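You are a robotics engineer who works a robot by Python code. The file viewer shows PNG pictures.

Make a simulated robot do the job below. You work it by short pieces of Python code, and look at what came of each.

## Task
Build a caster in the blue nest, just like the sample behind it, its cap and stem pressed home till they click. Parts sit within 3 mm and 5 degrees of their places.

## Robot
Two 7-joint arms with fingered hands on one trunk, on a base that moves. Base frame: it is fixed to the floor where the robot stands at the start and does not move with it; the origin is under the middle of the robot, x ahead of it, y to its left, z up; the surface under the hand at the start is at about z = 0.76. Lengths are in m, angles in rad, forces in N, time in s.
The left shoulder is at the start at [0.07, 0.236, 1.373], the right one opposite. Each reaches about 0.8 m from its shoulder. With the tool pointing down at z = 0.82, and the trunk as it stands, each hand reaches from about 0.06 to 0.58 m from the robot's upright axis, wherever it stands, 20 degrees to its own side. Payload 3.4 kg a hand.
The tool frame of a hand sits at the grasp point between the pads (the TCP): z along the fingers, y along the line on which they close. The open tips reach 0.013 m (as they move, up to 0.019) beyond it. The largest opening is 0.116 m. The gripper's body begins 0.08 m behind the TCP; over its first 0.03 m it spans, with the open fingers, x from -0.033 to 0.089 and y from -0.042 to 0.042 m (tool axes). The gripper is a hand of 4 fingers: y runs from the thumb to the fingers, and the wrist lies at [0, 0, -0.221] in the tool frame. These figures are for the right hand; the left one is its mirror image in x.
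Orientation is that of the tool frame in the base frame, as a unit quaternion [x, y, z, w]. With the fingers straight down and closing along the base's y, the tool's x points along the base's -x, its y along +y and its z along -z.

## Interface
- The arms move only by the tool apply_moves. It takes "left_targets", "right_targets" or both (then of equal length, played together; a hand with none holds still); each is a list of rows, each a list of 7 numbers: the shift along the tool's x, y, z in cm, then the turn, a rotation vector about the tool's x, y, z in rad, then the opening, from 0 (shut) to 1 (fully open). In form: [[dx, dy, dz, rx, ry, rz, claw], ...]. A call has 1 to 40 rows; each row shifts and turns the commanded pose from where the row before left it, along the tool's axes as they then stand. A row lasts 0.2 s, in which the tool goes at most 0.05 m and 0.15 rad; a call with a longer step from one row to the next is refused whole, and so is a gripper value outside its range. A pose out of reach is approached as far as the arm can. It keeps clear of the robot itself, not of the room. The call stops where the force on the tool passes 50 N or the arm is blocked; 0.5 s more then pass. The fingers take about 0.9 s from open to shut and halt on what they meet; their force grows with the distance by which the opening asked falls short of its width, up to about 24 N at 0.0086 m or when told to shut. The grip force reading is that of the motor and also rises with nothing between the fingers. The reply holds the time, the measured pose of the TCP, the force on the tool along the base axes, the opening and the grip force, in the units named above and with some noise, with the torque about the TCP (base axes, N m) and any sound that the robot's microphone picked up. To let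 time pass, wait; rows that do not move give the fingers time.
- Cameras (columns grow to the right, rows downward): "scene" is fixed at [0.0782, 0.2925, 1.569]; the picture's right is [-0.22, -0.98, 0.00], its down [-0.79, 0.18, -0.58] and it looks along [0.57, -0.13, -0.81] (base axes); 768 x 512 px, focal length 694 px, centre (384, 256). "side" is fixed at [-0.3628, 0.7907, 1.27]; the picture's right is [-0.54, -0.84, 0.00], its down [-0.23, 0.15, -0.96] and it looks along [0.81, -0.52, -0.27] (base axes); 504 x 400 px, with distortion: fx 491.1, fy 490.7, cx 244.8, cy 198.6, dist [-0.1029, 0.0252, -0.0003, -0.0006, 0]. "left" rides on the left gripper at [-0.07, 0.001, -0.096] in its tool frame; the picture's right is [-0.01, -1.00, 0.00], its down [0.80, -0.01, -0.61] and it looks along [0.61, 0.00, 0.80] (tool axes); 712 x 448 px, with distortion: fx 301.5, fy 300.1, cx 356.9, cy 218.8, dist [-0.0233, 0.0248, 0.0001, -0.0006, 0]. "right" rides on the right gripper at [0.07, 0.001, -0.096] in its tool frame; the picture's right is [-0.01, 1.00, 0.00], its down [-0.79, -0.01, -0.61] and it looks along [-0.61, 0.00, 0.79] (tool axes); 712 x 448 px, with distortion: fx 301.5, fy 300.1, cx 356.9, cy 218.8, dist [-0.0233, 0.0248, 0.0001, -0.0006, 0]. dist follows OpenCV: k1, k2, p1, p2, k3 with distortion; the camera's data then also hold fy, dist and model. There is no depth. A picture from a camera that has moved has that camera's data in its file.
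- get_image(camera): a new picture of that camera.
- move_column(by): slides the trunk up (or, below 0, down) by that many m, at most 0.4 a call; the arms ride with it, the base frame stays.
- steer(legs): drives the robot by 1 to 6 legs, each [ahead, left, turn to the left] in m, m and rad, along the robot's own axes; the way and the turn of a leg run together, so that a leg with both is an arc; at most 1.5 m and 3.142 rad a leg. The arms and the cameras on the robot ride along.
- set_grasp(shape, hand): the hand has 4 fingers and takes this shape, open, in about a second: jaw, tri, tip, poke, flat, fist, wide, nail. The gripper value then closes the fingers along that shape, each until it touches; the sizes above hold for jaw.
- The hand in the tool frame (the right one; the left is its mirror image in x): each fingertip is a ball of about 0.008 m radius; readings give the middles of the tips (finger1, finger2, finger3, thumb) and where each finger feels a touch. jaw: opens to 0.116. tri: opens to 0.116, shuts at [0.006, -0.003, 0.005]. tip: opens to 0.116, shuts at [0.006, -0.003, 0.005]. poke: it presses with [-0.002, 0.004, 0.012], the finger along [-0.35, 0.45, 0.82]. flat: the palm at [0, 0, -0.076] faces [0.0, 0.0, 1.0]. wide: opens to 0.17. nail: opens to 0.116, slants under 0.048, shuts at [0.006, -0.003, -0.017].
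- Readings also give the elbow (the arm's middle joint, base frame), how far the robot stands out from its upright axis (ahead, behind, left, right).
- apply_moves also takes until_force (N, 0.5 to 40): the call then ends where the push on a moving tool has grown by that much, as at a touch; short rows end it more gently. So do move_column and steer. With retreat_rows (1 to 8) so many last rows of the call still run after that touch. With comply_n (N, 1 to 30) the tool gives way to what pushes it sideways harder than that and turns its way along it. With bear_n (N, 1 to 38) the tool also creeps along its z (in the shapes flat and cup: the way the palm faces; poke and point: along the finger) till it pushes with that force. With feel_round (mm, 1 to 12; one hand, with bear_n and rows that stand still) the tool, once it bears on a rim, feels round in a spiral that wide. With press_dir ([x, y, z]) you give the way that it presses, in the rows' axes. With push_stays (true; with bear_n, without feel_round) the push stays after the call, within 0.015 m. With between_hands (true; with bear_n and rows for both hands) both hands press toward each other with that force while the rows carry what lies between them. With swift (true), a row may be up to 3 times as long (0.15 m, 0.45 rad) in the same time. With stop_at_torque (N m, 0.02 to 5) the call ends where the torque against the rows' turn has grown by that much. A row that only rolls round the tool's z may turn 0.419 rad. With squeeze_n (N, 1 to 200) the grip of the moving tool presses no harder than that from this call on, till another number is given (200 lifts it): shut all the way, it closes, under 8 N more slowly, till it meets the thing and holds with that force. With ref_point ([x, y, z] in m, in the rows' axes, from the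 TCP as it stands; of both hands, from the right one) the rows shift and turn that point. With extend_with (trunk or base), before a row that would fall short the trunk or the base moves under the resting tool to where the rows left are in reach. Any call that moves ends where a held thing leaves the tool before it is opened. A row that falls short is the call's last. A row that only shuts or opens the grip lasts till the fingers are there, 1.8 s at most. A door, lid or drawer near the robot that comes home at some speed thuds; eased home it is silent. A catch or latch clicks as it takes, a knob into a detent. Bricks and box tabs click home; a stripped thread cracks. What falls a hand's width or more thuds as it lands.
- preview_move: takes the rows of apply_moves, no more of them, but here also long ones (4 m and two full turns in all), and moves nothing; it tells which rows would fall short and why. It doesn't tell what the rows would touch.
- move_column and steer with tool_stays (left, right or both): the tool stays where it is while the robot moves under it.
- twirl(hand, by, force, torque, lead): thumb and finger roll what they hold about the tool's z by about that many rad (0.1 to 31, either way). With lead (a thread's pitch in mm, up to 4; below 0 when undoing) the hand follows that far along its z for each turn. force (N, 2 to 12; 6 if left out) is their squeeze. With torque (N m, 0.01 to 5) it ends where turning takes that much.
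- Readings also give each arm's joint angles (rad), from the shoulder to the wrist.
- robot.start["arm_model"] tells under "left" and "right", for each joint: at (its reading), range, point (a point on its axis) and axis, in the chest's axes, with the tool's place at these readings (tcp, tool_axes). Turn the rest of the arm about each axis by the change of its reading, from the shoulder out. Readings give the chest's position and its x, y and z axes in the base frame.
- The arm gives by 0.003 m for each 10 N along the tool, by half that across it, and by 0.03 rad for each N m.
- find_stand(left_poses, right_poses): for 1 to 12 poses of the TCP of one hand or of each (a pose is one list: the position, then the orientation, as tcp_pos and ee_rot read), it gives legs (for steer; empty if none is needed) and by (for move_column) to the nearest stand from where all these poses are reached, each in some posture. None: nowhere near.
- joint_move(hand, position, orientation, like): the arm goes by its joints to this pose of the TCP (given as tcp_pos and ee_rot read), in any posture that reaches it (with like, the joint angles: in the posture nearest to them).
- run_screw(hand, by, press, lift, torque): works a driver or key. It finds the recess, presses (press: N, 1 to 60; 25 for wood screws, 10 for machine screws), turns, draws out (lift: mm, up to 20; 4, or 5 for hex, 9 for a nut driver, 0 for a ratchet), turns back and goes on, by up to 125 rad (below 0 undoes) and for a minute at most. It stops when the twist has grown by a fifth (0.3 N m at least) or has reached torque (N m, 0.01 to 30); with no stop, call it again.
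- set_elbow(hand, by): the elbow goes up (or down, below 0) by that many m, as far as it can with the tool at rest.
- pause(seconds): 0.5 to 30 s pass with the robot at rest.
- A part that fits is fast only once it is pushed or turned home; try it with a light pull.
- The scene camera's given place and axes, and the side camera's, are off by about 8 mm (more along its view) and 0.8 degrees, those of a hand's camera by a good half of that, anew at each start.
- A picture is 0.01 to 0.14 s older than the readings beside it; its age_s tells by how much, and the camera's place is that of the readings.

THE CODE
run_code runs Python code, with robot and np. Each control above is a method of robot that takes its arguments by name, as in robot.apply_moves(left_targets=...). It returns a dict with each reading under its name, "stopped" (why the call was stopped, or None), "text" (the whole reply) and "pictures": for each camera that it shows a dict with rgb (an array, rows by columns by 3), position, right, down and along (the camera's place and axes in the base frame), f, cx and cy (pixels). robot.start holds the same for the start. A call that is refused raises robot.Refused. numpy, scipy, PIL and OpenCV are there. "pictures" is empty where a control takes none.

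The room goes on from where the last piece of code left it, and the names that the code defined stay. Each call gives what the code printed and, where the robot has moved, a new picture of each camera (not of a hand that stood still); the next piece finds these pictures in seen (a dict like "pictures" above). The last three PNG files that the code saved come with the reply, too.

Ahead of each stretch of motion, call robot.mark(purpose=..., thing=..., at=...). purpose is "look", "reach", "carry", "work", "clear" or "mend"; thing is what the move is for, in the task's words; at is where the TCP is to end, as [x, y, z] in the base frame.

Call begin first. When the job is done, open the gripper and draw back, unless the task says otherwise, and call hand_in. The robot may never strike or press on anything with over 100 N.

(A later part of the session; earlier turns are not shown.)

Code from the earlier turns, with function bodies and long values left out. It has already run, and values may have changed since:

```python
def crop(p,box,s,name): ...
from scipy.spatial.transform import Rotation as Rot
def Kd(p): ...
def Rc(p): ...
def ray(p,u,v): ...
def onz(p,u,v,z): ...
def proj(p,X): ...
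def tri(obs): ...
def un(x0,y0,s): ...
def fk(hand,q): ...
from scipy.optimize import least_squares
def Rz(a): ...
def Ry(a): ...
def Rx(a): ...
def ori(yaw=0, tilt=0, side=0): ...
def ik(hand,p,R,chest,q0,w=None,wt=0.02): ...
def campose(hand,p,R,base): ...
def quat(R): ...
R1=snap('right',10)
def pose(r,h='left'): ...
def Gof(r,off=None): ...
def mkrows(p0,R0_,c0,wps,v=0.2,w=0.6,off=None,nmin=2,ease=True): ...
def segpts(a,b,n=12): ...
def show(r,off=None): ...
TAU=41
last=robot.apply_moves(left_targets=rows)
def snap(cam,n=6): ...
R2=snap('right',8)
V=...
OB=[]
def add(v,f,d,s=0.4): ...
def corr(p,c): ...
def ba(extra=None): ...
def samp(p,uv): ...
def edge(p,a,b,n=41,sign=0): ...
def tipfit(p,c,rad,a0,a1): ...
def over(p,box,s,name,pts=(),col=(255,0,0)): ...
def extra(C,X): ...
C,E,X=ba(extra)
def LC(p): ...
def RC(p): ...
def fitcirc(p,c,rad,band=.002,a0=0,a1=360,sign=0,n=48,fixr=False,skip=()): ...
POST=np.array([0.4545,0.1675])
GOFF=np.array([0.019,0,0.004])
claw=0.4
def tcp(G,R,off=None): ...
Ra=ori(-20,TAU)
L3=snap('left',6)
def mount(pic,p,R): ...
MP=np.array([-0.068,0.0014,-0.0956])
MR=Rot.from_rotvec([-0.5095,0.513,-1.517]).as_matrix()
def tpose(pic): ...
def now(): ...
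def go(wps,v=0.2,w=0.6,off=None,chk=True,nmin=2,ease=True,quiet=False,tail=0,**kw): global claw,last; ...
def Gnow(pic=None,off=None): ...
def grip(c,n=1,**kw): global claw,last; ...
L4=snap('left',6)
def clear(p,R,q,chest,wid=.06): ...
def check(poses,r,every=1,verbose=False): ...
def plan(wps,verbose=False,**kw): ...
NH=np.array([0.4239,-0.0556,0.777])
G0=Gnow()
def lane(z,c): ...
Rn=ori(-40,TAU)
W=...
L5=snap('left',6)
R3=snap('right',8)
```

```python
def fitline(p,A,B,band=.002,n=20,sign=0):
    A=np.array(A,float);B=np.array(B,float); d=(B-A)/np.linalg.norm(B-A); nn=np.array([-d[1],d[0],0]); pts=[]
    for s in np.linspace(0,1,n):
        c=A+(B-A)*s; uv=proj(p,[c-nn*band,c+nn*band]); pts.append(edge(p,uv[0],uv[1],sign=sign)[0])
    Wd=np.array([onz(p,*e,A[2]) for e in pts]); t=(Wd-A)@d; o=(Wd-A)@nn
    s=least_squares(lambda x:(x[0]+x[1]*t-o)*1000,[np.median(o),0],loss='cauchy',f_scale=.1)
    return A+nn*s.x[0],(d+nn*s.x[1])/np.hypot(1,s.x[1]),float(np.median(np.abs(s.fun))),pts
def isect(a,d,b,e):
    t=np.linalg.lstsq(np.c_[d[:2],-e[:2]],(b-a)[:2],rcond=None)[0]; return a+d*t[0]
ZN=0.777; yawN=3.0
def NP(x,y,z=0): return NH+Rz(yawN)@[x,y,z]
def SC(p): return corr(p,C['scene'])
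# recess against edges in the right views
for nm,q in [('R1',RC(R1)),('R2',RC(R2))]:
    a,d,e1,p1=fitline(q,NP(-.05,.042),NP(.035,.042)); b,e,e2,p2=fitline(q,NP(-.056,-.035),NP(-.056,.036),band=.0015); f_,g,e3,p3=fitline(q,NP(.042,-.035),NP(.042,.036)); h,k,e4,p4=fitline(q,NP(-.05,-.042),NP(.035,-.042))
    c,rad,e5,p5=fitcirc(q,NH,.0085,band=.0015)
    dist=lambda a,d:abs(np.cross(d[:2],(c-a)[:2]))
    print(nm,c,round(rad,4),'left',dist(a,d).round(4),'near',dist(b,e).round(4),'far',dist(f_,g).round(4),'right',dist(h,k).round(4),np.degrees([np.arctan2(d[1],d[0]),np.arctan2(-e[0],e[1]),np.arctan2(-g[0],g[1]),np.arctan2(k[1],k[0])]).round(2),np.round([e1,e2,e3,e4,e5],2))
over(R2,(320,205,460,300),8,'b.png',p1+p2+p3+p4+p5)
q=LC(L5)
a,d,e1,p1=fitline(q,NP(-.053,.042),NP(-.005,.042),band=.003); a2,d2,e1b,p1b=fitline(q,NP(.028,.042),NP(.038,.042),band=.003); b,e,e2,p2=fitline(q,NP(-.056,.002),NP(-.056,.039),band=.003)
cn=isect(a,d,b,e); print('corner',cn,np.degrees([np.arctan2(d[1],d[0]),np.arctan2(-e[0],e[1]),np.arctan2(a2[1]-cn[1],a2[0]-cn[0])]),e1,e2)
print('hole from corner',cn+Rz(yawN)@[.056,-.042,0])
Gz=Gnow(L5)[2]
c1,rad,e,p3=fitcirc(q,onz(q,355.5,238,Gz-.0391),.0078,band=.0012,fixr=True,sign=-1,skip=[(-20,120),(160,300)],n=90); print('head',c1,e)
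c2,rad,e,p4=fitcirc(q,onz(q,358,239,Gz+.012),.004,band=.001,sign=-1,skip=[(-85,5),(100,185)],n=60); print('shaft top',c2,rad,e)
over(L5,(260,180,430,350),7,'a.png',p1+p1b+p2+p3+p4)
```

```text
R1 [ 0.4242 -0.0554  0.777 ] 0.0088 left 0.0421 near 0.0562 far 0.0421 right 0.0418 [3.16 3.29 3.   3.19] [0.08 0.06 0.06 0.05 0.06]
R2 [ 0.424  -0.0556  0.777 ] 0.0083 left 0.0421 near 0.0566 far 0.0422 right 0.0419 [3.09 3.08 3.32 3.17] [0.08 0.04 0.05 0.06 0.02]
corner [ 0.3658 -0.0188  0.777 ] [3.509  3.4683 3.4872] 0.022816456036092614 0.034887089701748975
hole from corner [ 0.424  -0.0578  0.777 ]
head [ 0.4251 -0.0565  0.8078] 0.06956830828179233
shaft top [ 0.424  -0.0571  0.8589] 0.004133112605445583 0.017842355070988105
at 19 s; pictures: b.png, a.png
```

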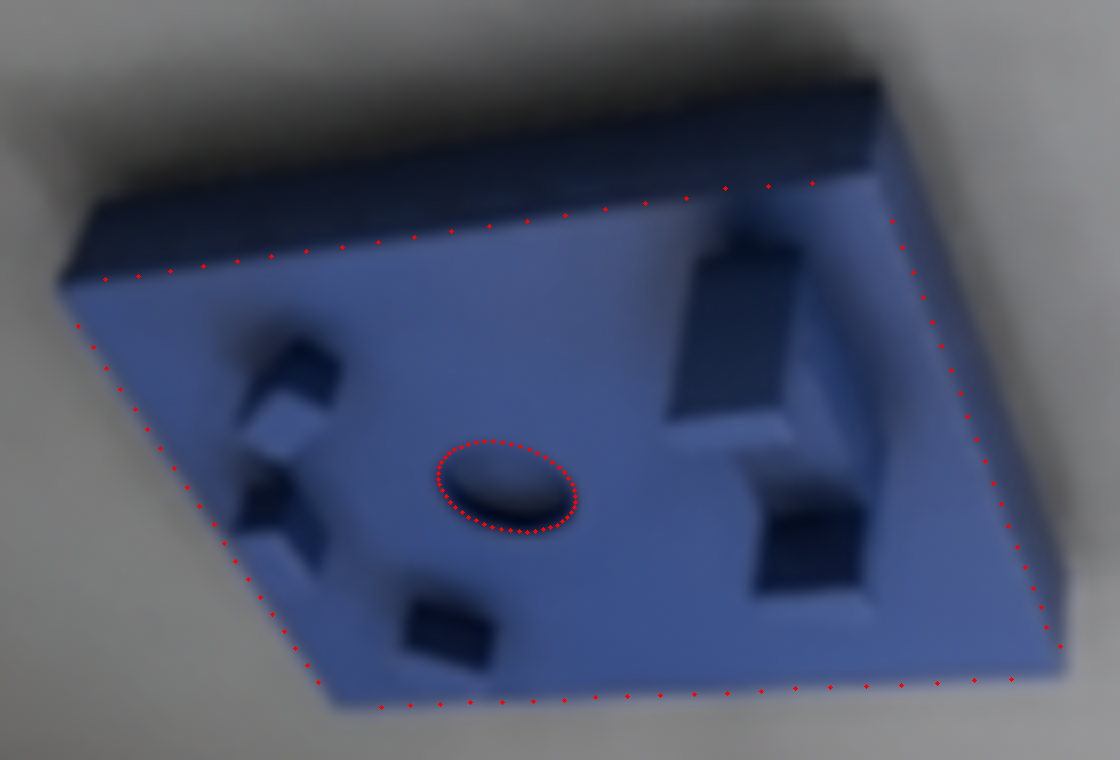

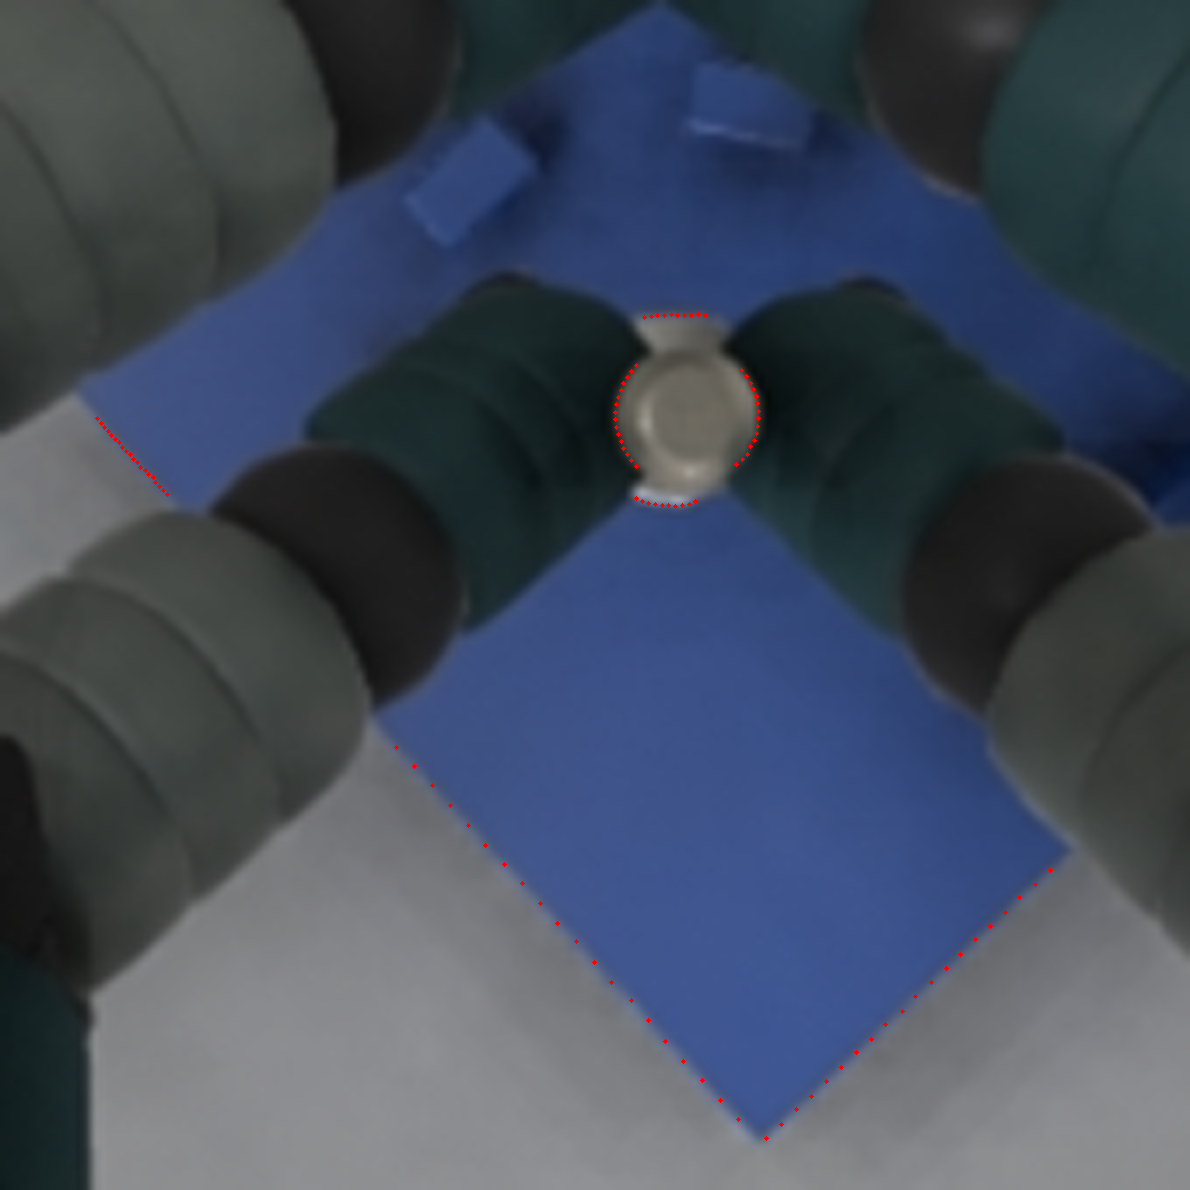

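```python
crop(L5,(0,190,170,400),5,'a.png'); crop(L5,(60,0,300,160),6,'b.png'); crop(R3,(345,250,410,370),10,'c.png')
qr=RC(R3)
for z in (0.8068,0.8078,0.8088):
    c,rad,e,pts=fitcirc(qr,[.425,-.0555,z],.008,band=.0012,a0=-40,a1=190,sign=-1); print(c,rad,e)
print(proj(qr,[c1,c2]),proj(q,[cn]))
```

```text
[ 0.425  -0.0556  0.8068] 0.008190288041505499 0.07561660052332261
[ 0.4248 -0.0554  0.8078] 0.00806813945093792 0.013215866552130848
[ 0.4244 -0.0558  0.8088] 0.008024005622302148 0.05037166403300004
[[375.6213 293.3577]
 [362.677  348.206 ]] [[368.1418 342.9216]]
at 19 s; pictures: a.png, b.png, c.png
```

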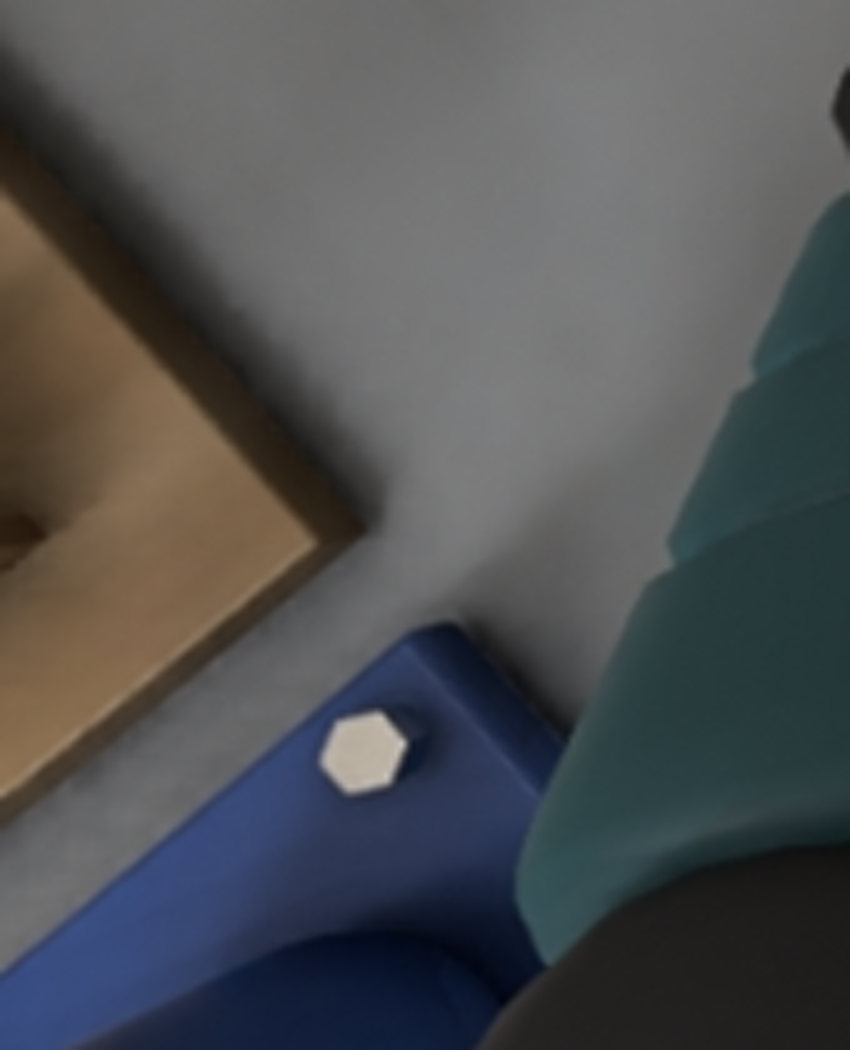

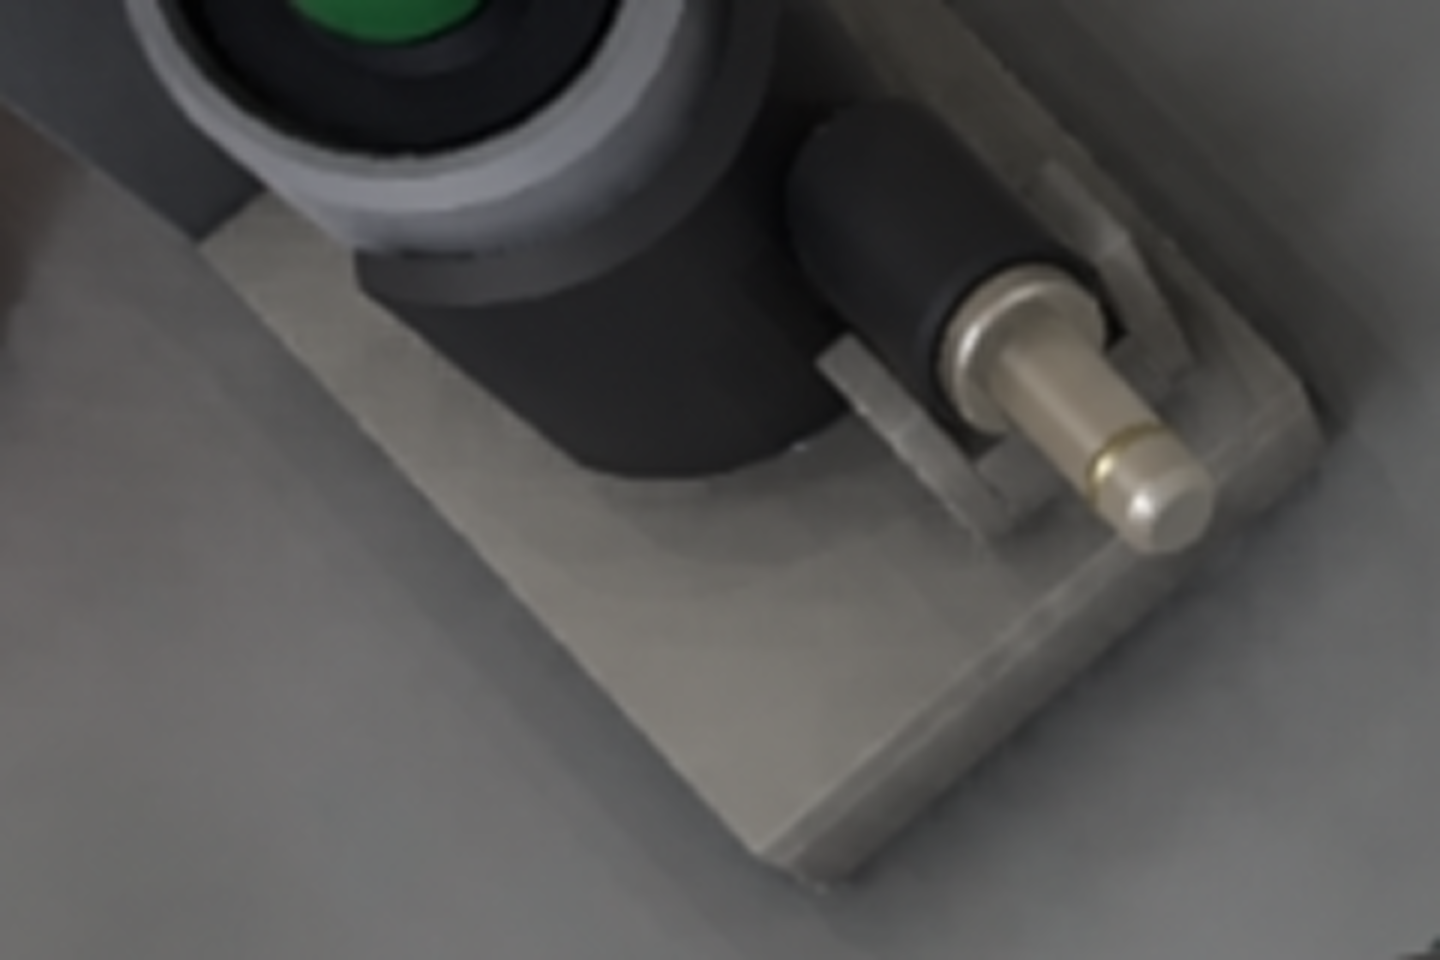

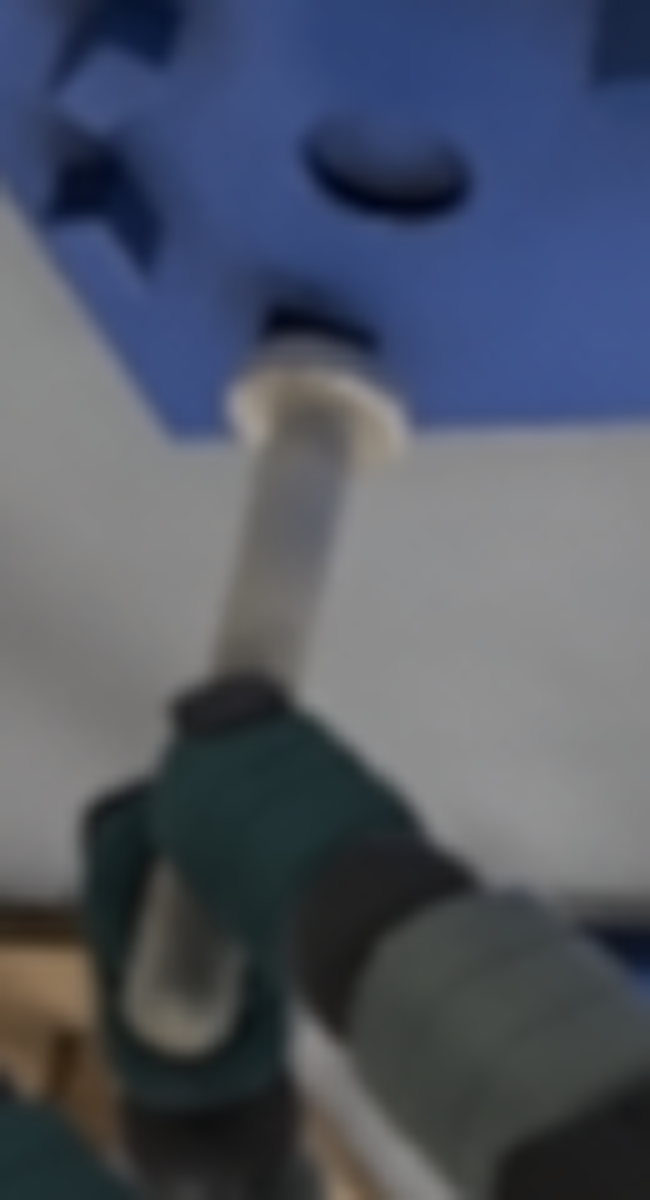

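```python
V['L5']=(L5,'left'); V['L3']=(L3,'left')
ID=lambda X,Y:(X,Y)
add('L5',un(0,190,5),dict(b_fr=(364,752),bnr=(318,541)),.4)
add('L5',ID,dict(n_nl=proj(q,[cn])[0],h5=proj(q,[c1])[0]),.2)
add('R2',ID,dict(h5=proj(qr,[[.4248,-.0554,.8078]])[0]),.25)
OB[:]=[o for o in OB if not(o[0] in('R1','R2') and o[1].startswith('n'))]
for nm,qq in [('R1',RC(R1)),('R2',RC(R2))]:
    l=fitline(qq,NP(-.05,.042),NP(.035,.042))[:2]; n_=fitline(qq,NP(-.056,-.035),NP(-.056,.036),band=.0015)[:2]; f_=fitline(qq,NP(.042,-.035),NP(.042,.036))[:2]; r_=fitline(qq,NP(-.05,-.042),NP(.035,-.042))[:2]
    c=fitcirc(qq,NH,.0085,band=.0015)[0]
    add(nm,ID,{k:proj(qq,[P_])[0] for k,P_ in dict(n_nl=isect(*l,*n_),n_fl=isect(*l,*f_),n_nr=isect(*r_,*n_),n_fr=isect(*r_,*f_),nh=c).items()},.25)
q3=LC(L3)
add('L3',ID,dict(axb=proj(q3,[fitcirc(q3,[.549,.2535,.7727],.0078,sign=-1,band=.0015)[0]])[0],cap=proj(q3,[fitcirc(q3,X['cap'],.011,a0=-130,a1=30)[0]])[0]),.3)
C,E,X=ba(extra)
for k in ['nh','h5','n_nl','n_fl','n_fr','n_nr','wA','wB','hub','cap','axb','axt','post']: print(k,X[k])
q=LC(L5); qo=dict(q)
uvh=[o for o in OB if o[0]=='L5' and o[1]=='h5'][0][2:4]; uvc=[o for o in OB if o[0]=='L5' and o[1]=='n_nl'][0][2:4]
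print('L5 only: head',onz(q,*uvh,X['h5'][2]),'hole',onz(q,*uvc,X['nh'][2])+X['nh']-X['n_nl'])
```

```text
scene [-3.3 -4.2  5.   0.4  0.1 -1.9] +- [3.  3.1 1.3 3.4 3.3 1.9]
side [ -4.2  -2.6  -8.2  -8.7   4.3 -10.6] +- [3.3 4.  3.6 3.3 2.7 3. ]
right [-0.2  0.2  4.5 -0.5 -0.9  1.9] +- [0.8 1.1 0.9 2.  1.9 1.8]
left [ 1.1 -0.1 -2.2 -3.4  6.  -5.6] +- [0.3 0.4 0.5 2.6 2.1 1.6]
Sc rms 0.30 [('n_fl', array([ 0.3, -1.1]))] [0.]
Sd rms 0.26 [] [0.]
Rt rms 0.31 [] [ 0.2  0.3  0.2 -1.  -0.   1.8]
R1 rms 0.22 [] [ 0.  -0.3 -0.3  0.6  0.  -0.3]
R2 rms 0.21 [] [-0.3  0.1  0.2  0.3 -0.  -1.3]
Lf rms 0.12 [] [-0.2 -0.1 -0.2  0.9 -1.3 -0.1]
L1 rms 0.09 [] [-0.   0.8  0.2 -1.8 -0.1  0.2]
L2 rms 0.28 [('cap', array([-0.1,  1.1]))] [ 0.2 -0.1  0.2 -0.3  0.6 -0.4]
L5 rms 0.15 [] [-0.2  0.7  0.3 -1.   0.1  0.4]
L3 rms 0.11 [] [ 0.3 -0.4 -0.3  1.1  1.   0.1]
nh [ 0.4242 -0.057   0.7777]
h5 [ 0.4244 -0.0559  0.8096]
n_nl [ 0.3655 -0.0185  0.7778]
n_fl [ 0.4636 -0.0127  0.7777]
n_fr [ 0.4684 -0.0964  0.7778]
n_nr [ 0.3704 -0.1021  0.7778]
wA [0.6963 0.2591 0.7862]
wB [0.6617 0.1645 0.7862]
hub [0.6343 0.254  0.7943]
cap [0.6048 0.1888 0.7777]
axb [0.5487 0.253  0.7724]
axt [0.5487 0.2529 0.8279]
post [0.4554 0.1675 1.03  ]
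L5 only: head [ 0.425  -0.0566  0.8096] hole [ 0.4246 -0.0577  0.7777]
at 19 s; pictures: none, as the robot has not moved
```

```python
NH=X['nh'].copy(); yawN=3.35; POST=X['post'][:2]
p,R=now(); head=np.array([0.425,-0.0566,0.809]); offH=R.T@(head-p)
Rv=Ry(1.1)@Rx(-0.6)@R
HL=np.array([0.4246,-0.0577])
go([([HL[0],HL[1],0.7845],Rv,0)],v=0.05,off=offH,chk=False)
L6=snap('left',6); R4=snap('right',8); q=LC(L6); qr=RC(R4)
def nestL(q,l0=-.053,l1=-.005,n0=.002):
    a,d,e1,p1=fitline(q,NP(l0,.042),NP(l1,.042),band=.003); b,e,e2,p2=fitline(q,NP(-.056,n0),NP(-.056,.039),band=.003)
    cn=isect(a,d,b,e); yw=np.degrees(np.arctan2(d[1],d[0]))
    return cn+Rz(yawN)@[.0563,-.0421,0],yw,(round(e1,2),round(e2,2)),p1+p2
h,yw,e,pts=nestL(q,l1=-.015,n0=.012); print('hole',h,yw,e)
hz=Gnow(L6,offH); print('head by pose',hz)
c1,rad,e,p3=fitcirc(q,hz,.0078,band=.0012,fixr=True,sign=-1,skip=[(-20,120),(160,300)],n=90); print('head',c1,e)
c2,rad,e,p4=fitcirc(q,hz+[0,0,.051],.004,band=.001,sign=-1,skip=[(-85,5),(100,185)],n=60); print('shaft top',c2,rad,e)
c3,rad,e,p5=fitcirc(qr,hz+[0,.001,0],.008,band=.0012,a0=-40,a1=190,sign=-1); print('right',c3,rad,e, fitcirc(RC(R3),NH,.0085,band=.0015)[0])
over(L6,(260,180,450,370),6,'a.png',pts+p3+p4); crop(R4,(345,235,420,340),10,'b.png')
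```

```text
t 20.7 stop None G [ 0.422  -0.057   0.7826] rpy [-40.82  -0.99 -40.02] F [1.0, -0.5, 0.1] M [-0.01, -0.01, -0.02] w 0.0022 gf 11.8 elbow [0.1283, 0.2541, 0.935]
   tips [[-0.0189, 0.0051, 0.0032], [0.0179, 0.0071, 0.004], [0.0181, -0.011, 0.004], [-0.0194, -0.0047, 0.0033]] q [0.147, 0.15, -0.822, 1.904, 0.105, -1.185, 1.765] chest [0.0016, -0.0006, 1.2027]
   >> left_touch: [-, [0.0187, 0.0015, 0.0046], [0.0187, -0.0041, 0.0042], -]
   >> left joints allow a turn about the tool's z of: [6.283, -0.873]
hole [ 0.425  -0.0576  0.7777] 3.4376304467182375 (0.03, 0.03)
head by pose [ 0.4235 -0.0591  0.7827]
head [ 0.4234 -0.0593  0.7827] 0.049862449087975484
shaft top [ 0.4237 -0.059   0.8337] 0.004098108702219515 0.015063816760751983
right [ 0.4234 -0.0598  0.7827] 0.00772142601094676 0.05555215777410319 [ 0.4243 -0.0579  0.7777]
at 21 s; pictures: scene, left, side, a.png, b.png
```

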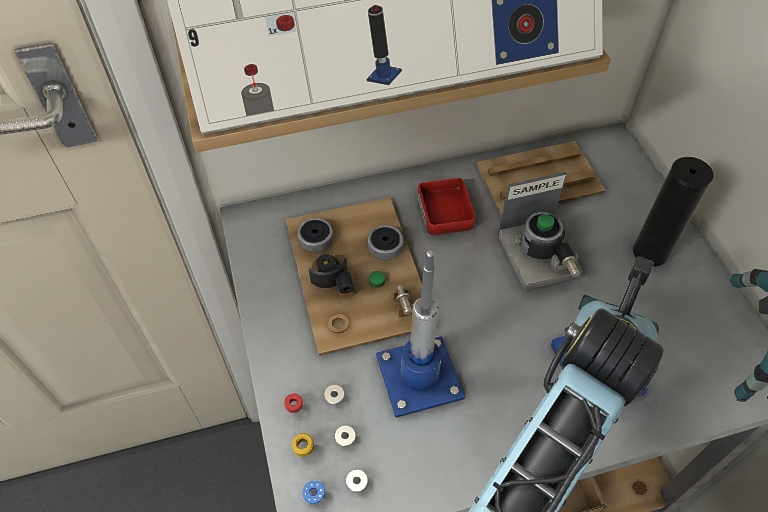

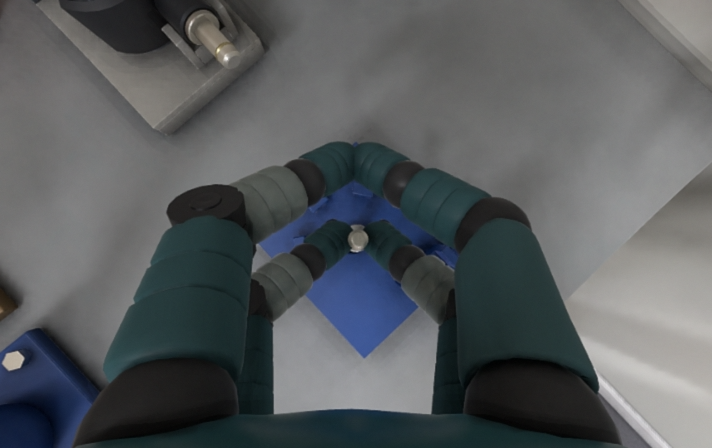

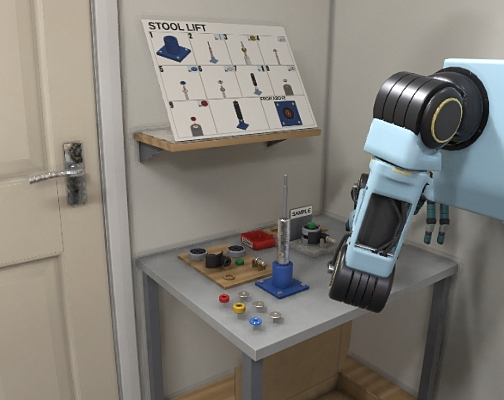

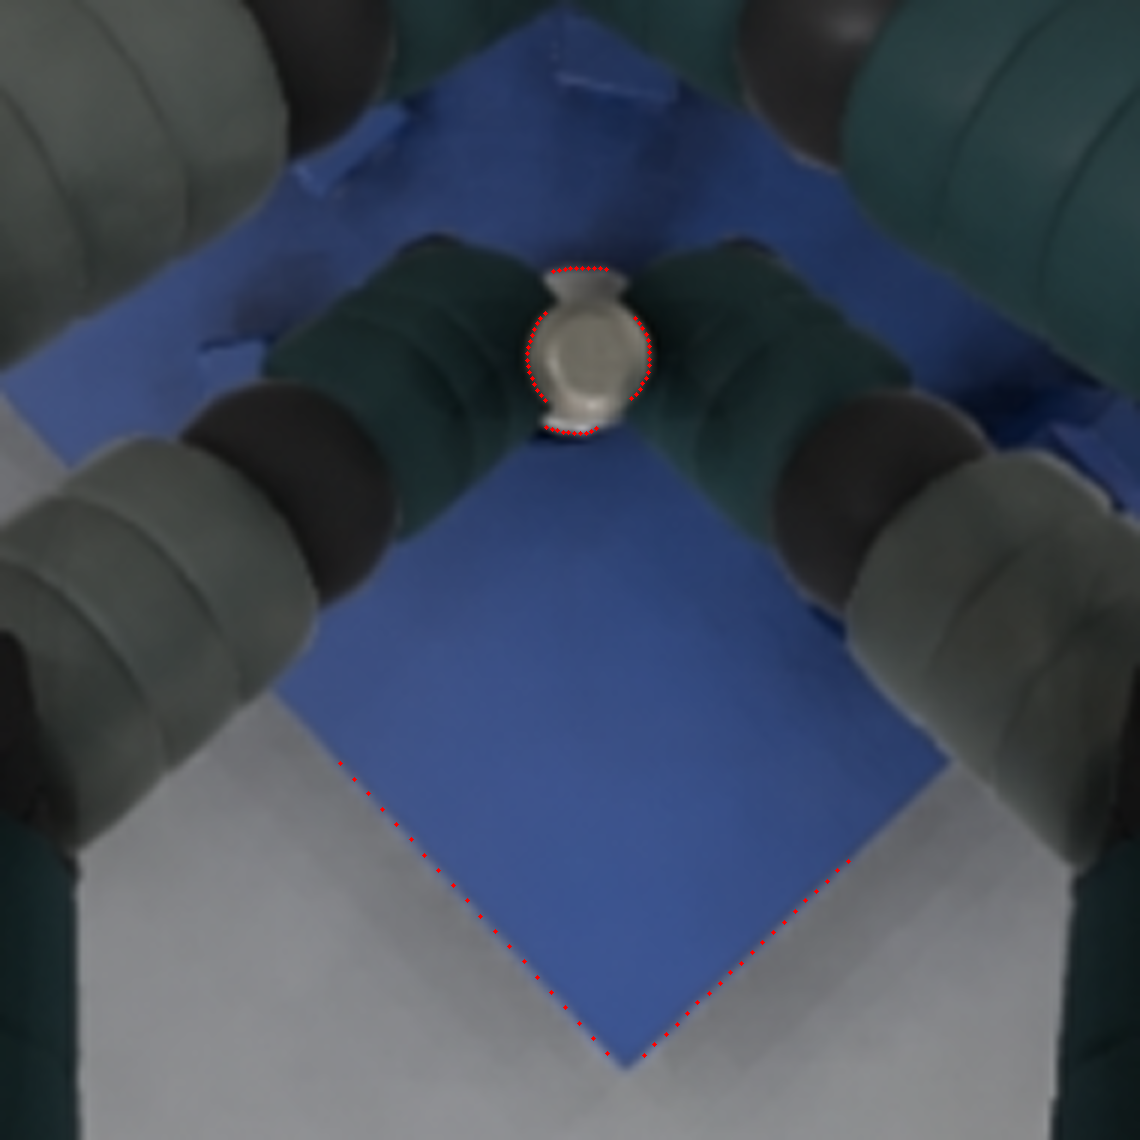

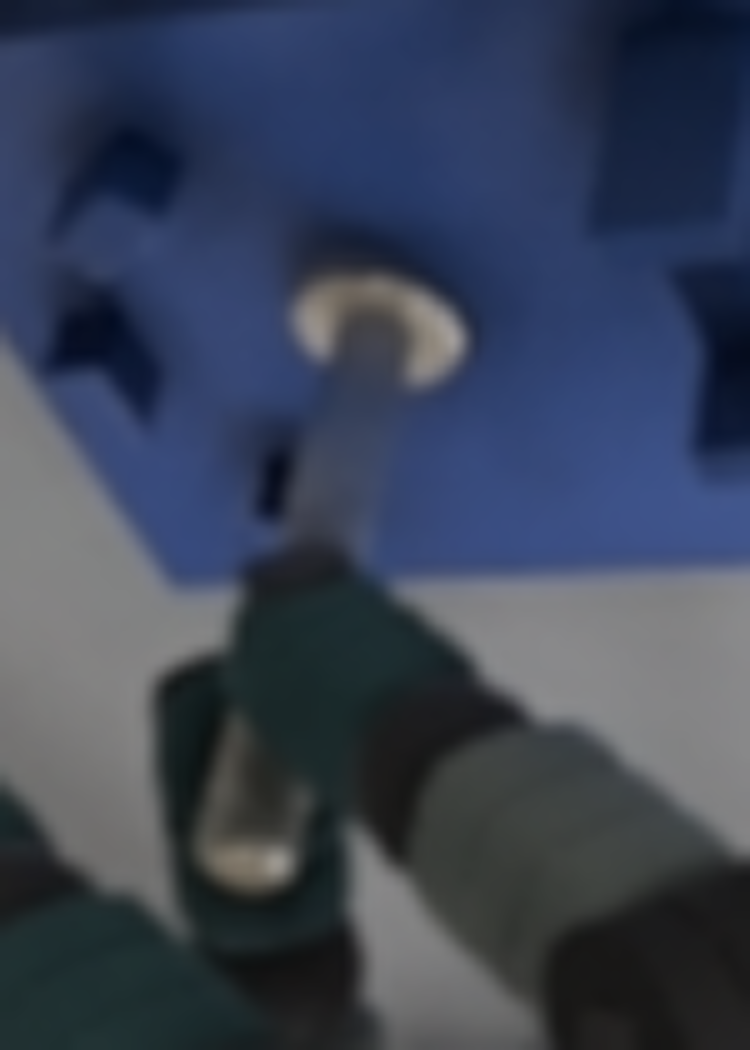

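```python
LOG=[]
def nudge(d,n=2,c=None,rot=None,off=None,**kw):
    global last,claw
    p,R=now(); c=claw if c is None else c
    o=GOFF if off is None else off; G=p+R@o; Rn=R if rot is None else rot@R
    pn=G+np.array(d)-Rn@o; w=Rot.from_matrix(R.T@Rn).as_rotvec(); rows=[];Rk=R
    for i in range(n):
        rows.append([float(x) for x in [*(Rk.T@(pn-p)*100/n),*(w/n),claw+(c-claw)*(i+1)/n]]); Rk=Rk@Rot.from_rotvec(w/n).as_matrix()
    g0=Gof(last,o)
    last=robot.apply_moves(left_targets=rows,**kw); claw=c; show(last,o)
    p2,R2_=now(); print('   asked',(np.array(d)*1000).round(2),'true',((p2+R2_@o-G)*1000).round(2),'read',((Gof(last,o)-g0)*1000).round(2),'turn',np.degrees(Rot.from_matrix(R2_@Rn.T).as_rotvec()).round(2),'now',(p2+R2_@o).round(4))
nudge([.0013,.0017,0],off=offH)
def axlook():
    global L6,R4
    L6=snap('left',4); R4=snap('right',6); q=LC(L6); qr=RC(R4)
    h,yw,e,pts=nestL(q,l1=-.015,n0=.012); hz=Gnow(L6,offH)
    c1,rad,e,p3=fitcirc(q,hz,.0078,band=.0012,fixr=True,sign=-1,skip=[(-20,120),(160,300)],n=90)
    c2,rad,e,p4=fitcirc(q,hz+[0,0,.051],.004,band=.001,sign=-1,skip=[(-85,5),(100,185)],n=60)
    c3,rad,e,p5=fitcirc(qr,hz,.008,band=.0012,a0=-40,a1=190,sign=-1)
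    print('hole',h,'head',c1,'top',c2,'right',c3,'vs [.4243,-.0579]')
    crop(L6,(300,190,420,300),8,'a.png'); crop(R4,(345,235,420,340),10,'b.png')
axlook()
```

```text
t 21.4 stop None G [ 0.4238 -0.0576  0.7818] rpy [-40.72  -1.03 -40.03] F [0.5, 0.0, -0.7] M [0.0, 0.01, 0.03] w 0.0022 gf 11.9 elbow [0.1281, 0.2589, 0.9381]
   tips [[-0.0189, 0.0051, 0.0032], [0.0179, 0.0071, 0.004], [0.0181, -0.011, 0.004], [-0.0194, -0.0047, 0.0033]] q [0.15, 0.152, -0.82, 1.904, 0.108, -1.185, 1.763] chest [0.0018, -0.0006, 1.2027]
   >> left_touch: [-, [0.0189, 0.002, 0.0046], [0.019, -0.004, 0.0035], -]
   >> left joints allow a turn about the tool's z of: [6.283, -0.873]
   asked [1.3 1.7 0. ] true [0.43 1.04 0.01] read [ 1.81 -0.56 -0.88] turn [-0.02  0.06 -0.02] now [ 0.4239 -0.0581  0.7827]
hole [ 0.4246 -0.0575  0.7777] head [ 0.4239 -0.0582  0.7827] top [ 0.4242 -0.0579  0.8337] right [ 0.4241 -0.0593  0.7827] vs [.4243,-.0579]
at 21 s; pictures: scene, side, a.png, b.png
```

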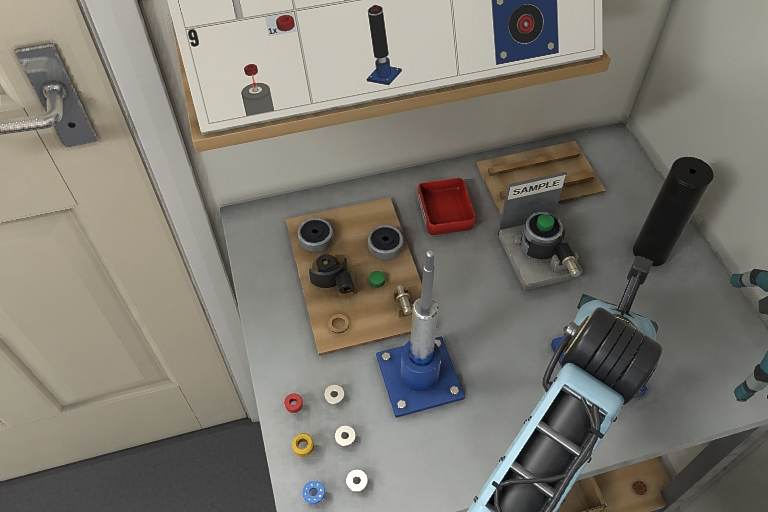

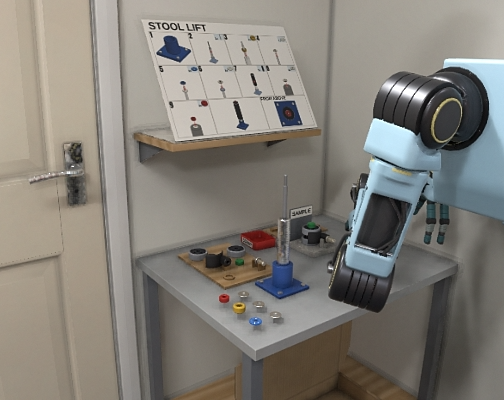

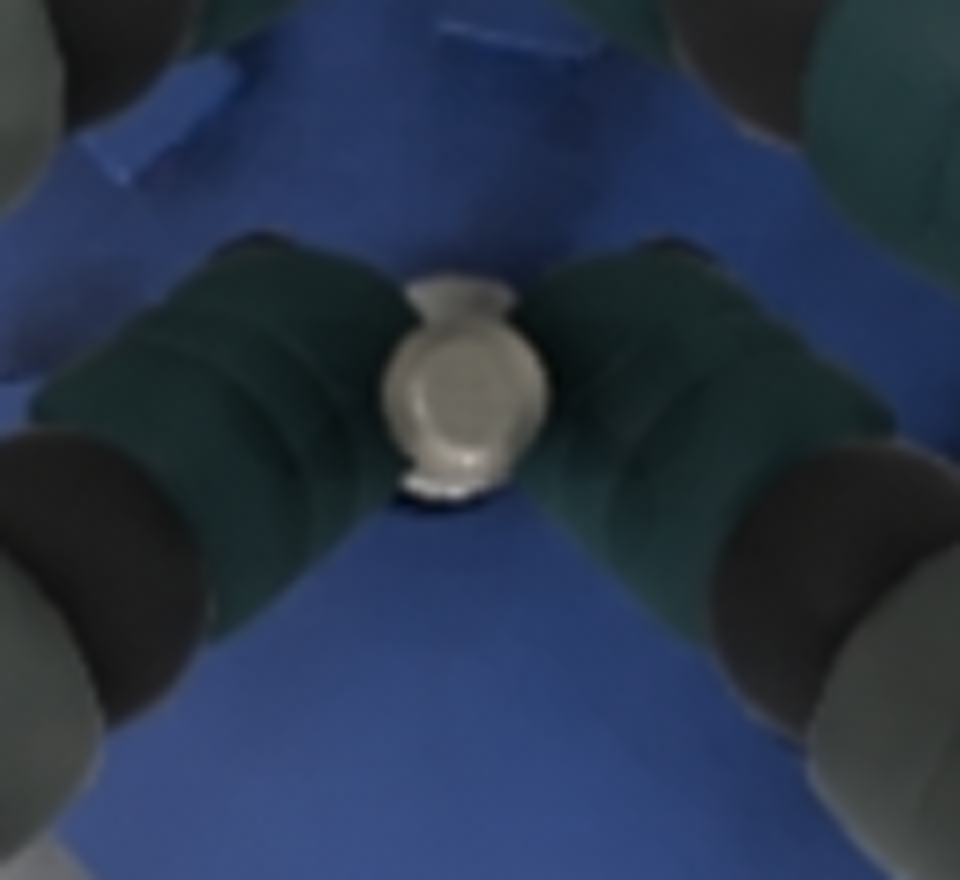

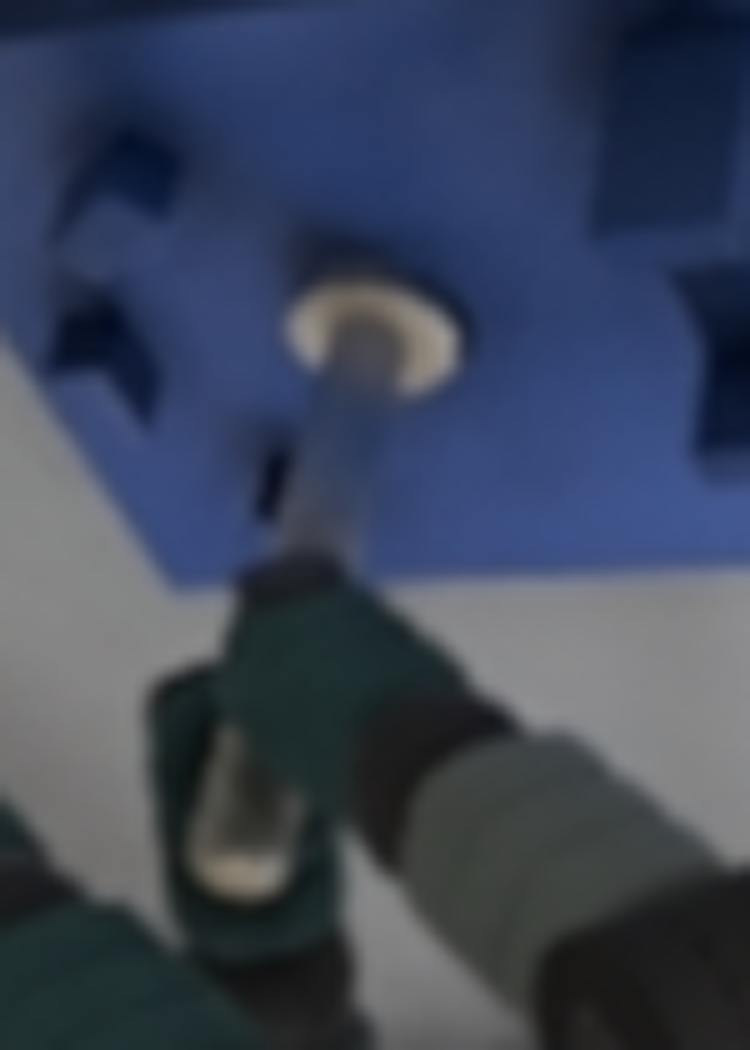

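```python
def steps(ds,c=None,off=None,rots=None,**kw):
    """rows of base-frame shifts (m), orientation held"""
    global last,claw
    p,R=now(); o=GOFF if off is None else off; G=p+R@o; c=claw if c is None else c
    cs=c if hasattr(c,'__len__') else [c]*len(ds)
    rows=[[float(x) for x in [*(R.T@np.array(d)*100),0,0,0,ci]] for d,ci in zip(ds,cs)]
    last=robot.apply_moves(left_targets=rows,**kw); claw=cs[-1]; show(last,o)
    p2,R2_=now(); print('   asked',(np.sum(ds,0)*1000).round(2),'true',((p2+R2_@o-G)*1000).round(2),'turn',np.degrees(Rot.from_matrix(R2_@R.T).as_rotvec()).round(2),'now',(p2+R2_@o).round(4))
steps([[.0006,.0009,-.0003]]+[[0,0,-.0012]]*6,off=offH,until_force=3)
axlook()
```

```text
t 23.4 stop stopped in row 7 (left hand): the force on the tool changed by as much as was asked; the commanded pose now lies on the row's line, as far along as the tool got G [ 0.4238 -0.0548  0.7787] rpy [-40.72  -1.03 -40.03] F [0.1, -0.2, 0.6] M [-0.03, 0.0, -0.03] w 0.0022 gf 12.2 elbow [0.1304, 0.2553, 0.935]
   tips [[-0.0189, 0.0051, 0.0032], [0.0179, 0.0071, 0.004], [0.0181, -0.011, 0.004], [-0.0194, -0.0047, 0.0033]] q [0.143, 0.157, -0.815, 1.899, 0.113, -1.171, 1.756] chest [0.0018, -0.0006, 1.2027]
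   >> left_touch: [-, [0.0183, 0.0021, 0.0035], [0.0192, -0.005, 0.0051], -]
   >> left joints allow a turn about the tool's z of: [6.283, -0.873]
   >> stopped in row 7 (left hand): the force on the tool changed by as much as was asked; the commanded pose now lies on the row's line, as far along as the tool got
   asked [ 0.6  0.9 -7.5] true [ 1.66  2.47 -5.4 ] turn [-0.04 -0.05  0.02] now [ 0.4256 -0.0556  0.7773]
hole [ 0.4259 -0.058   0.7777] head [ 0.425  -0.0564  0.7773] top [ 0.4259 -0.0552  0.8283] right [ 0.4253 -0.0566  0.7773] vs [.4243,-.0579]
at 23 s; pictures: scene, left, side, a.png, b.png
```

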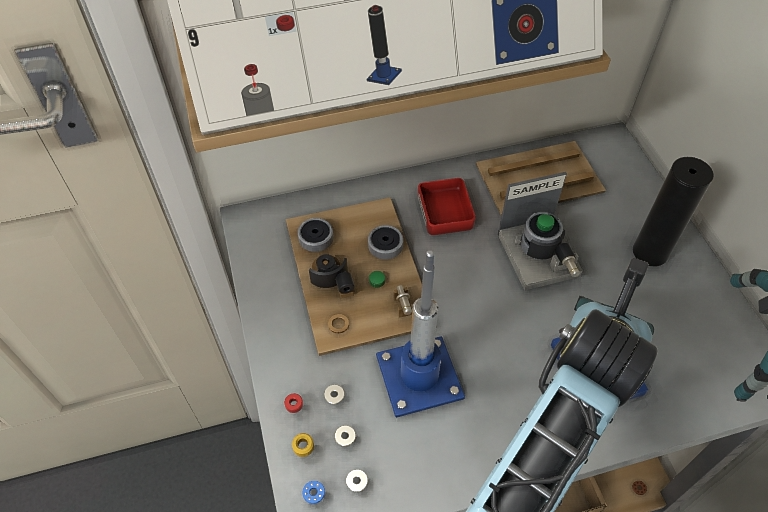

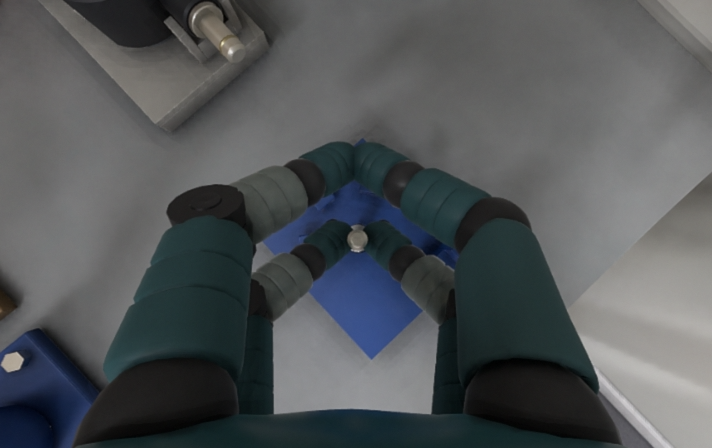

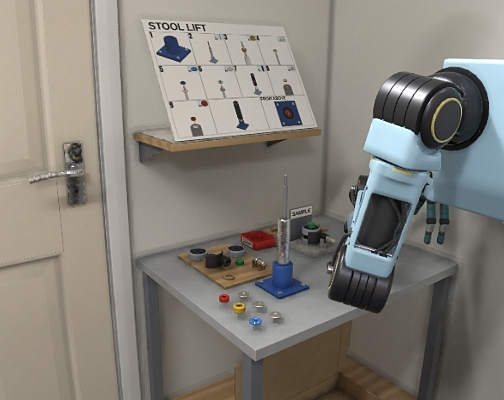

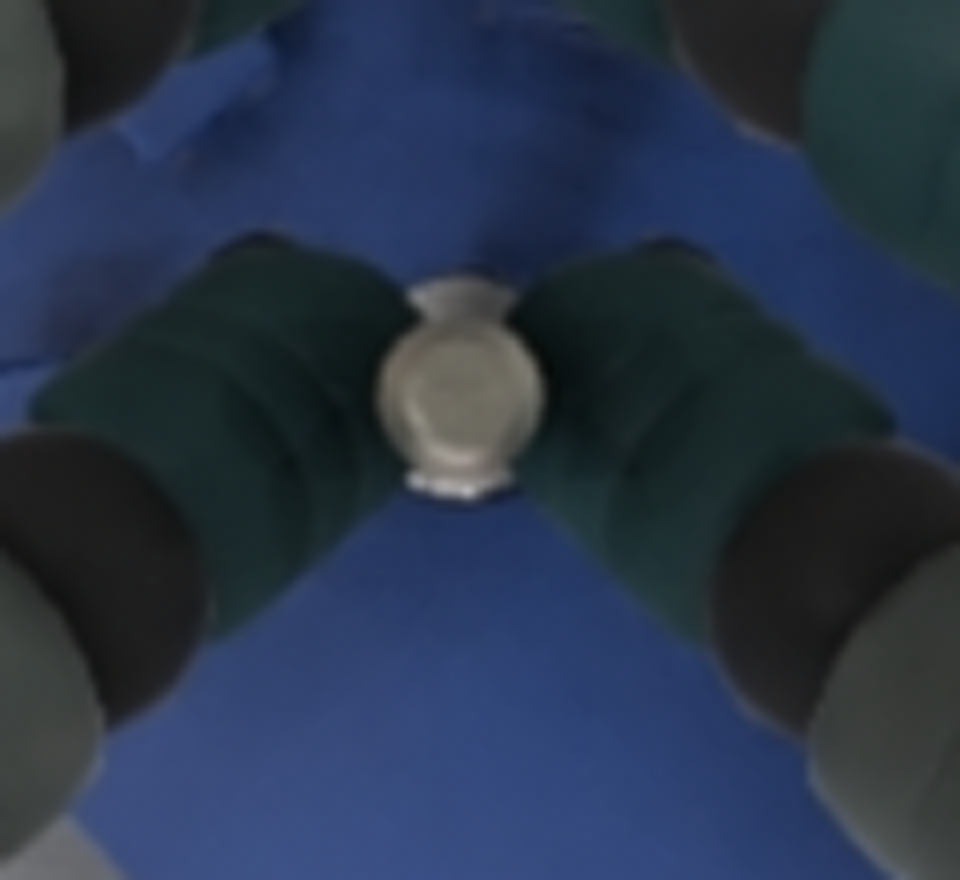

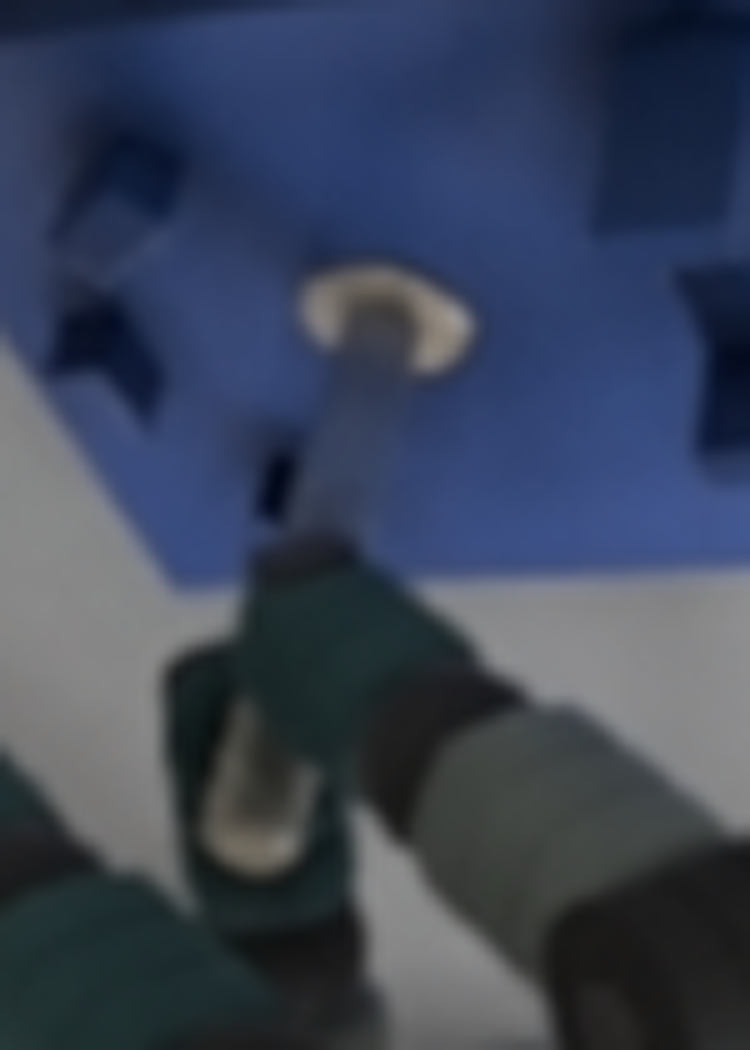

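```python
G0=Gnow()
robot.mark(purpose='clear',thing='axle',at=tcp(G0+[0,0,.03],Rn))
steps([[0,0,0],[0,0,0],[0,0,.002],[0,0,.008],[0,0,.012],[0,0,.008]],c=[.08,.16,.27,.38,.5,.58])
L7=snap('left',8); R5=snap('right',8)
crop(L7,(250,130,480,370),5,'a.png'); crop(R5,(320,205,460,345),8,'b.png')
```

```text
t 25.9 stop None G [ 0.4239 -0.0521  0.8461] rpy [-40.68  -0.93 -40.  ] F [-0.5, 0.0, 0.4] M [0.05, 0.02, -0.04] w 0.0679 gf 0.1 elbow [0.1338, 0.2554, 0.9356]
   tips [[-0.0193, 0.0406, 0.0049], [0.0187, 0.0411, 0.0064], [0.0187, -0.0408, 0.0044], [-0.0187, -0.0415, 0.0055]] q [0.162, 0.145, -0.803, 1.97, 0.122, -1.265, 1.754] chest [0.0017, -0.0006, 1.2027]
   >> left joints allow a turn about the tool's z of: [6.283, -0.873]
   asked [ 0.  0. 30.] true [-2.04  0.44 29.89] turn [ 0.06 -0.07 -0.08] now [ 0.4249 -0.0545  0.8451]
at 26 s; pictures: scene, left, side, a.png, b.png
```

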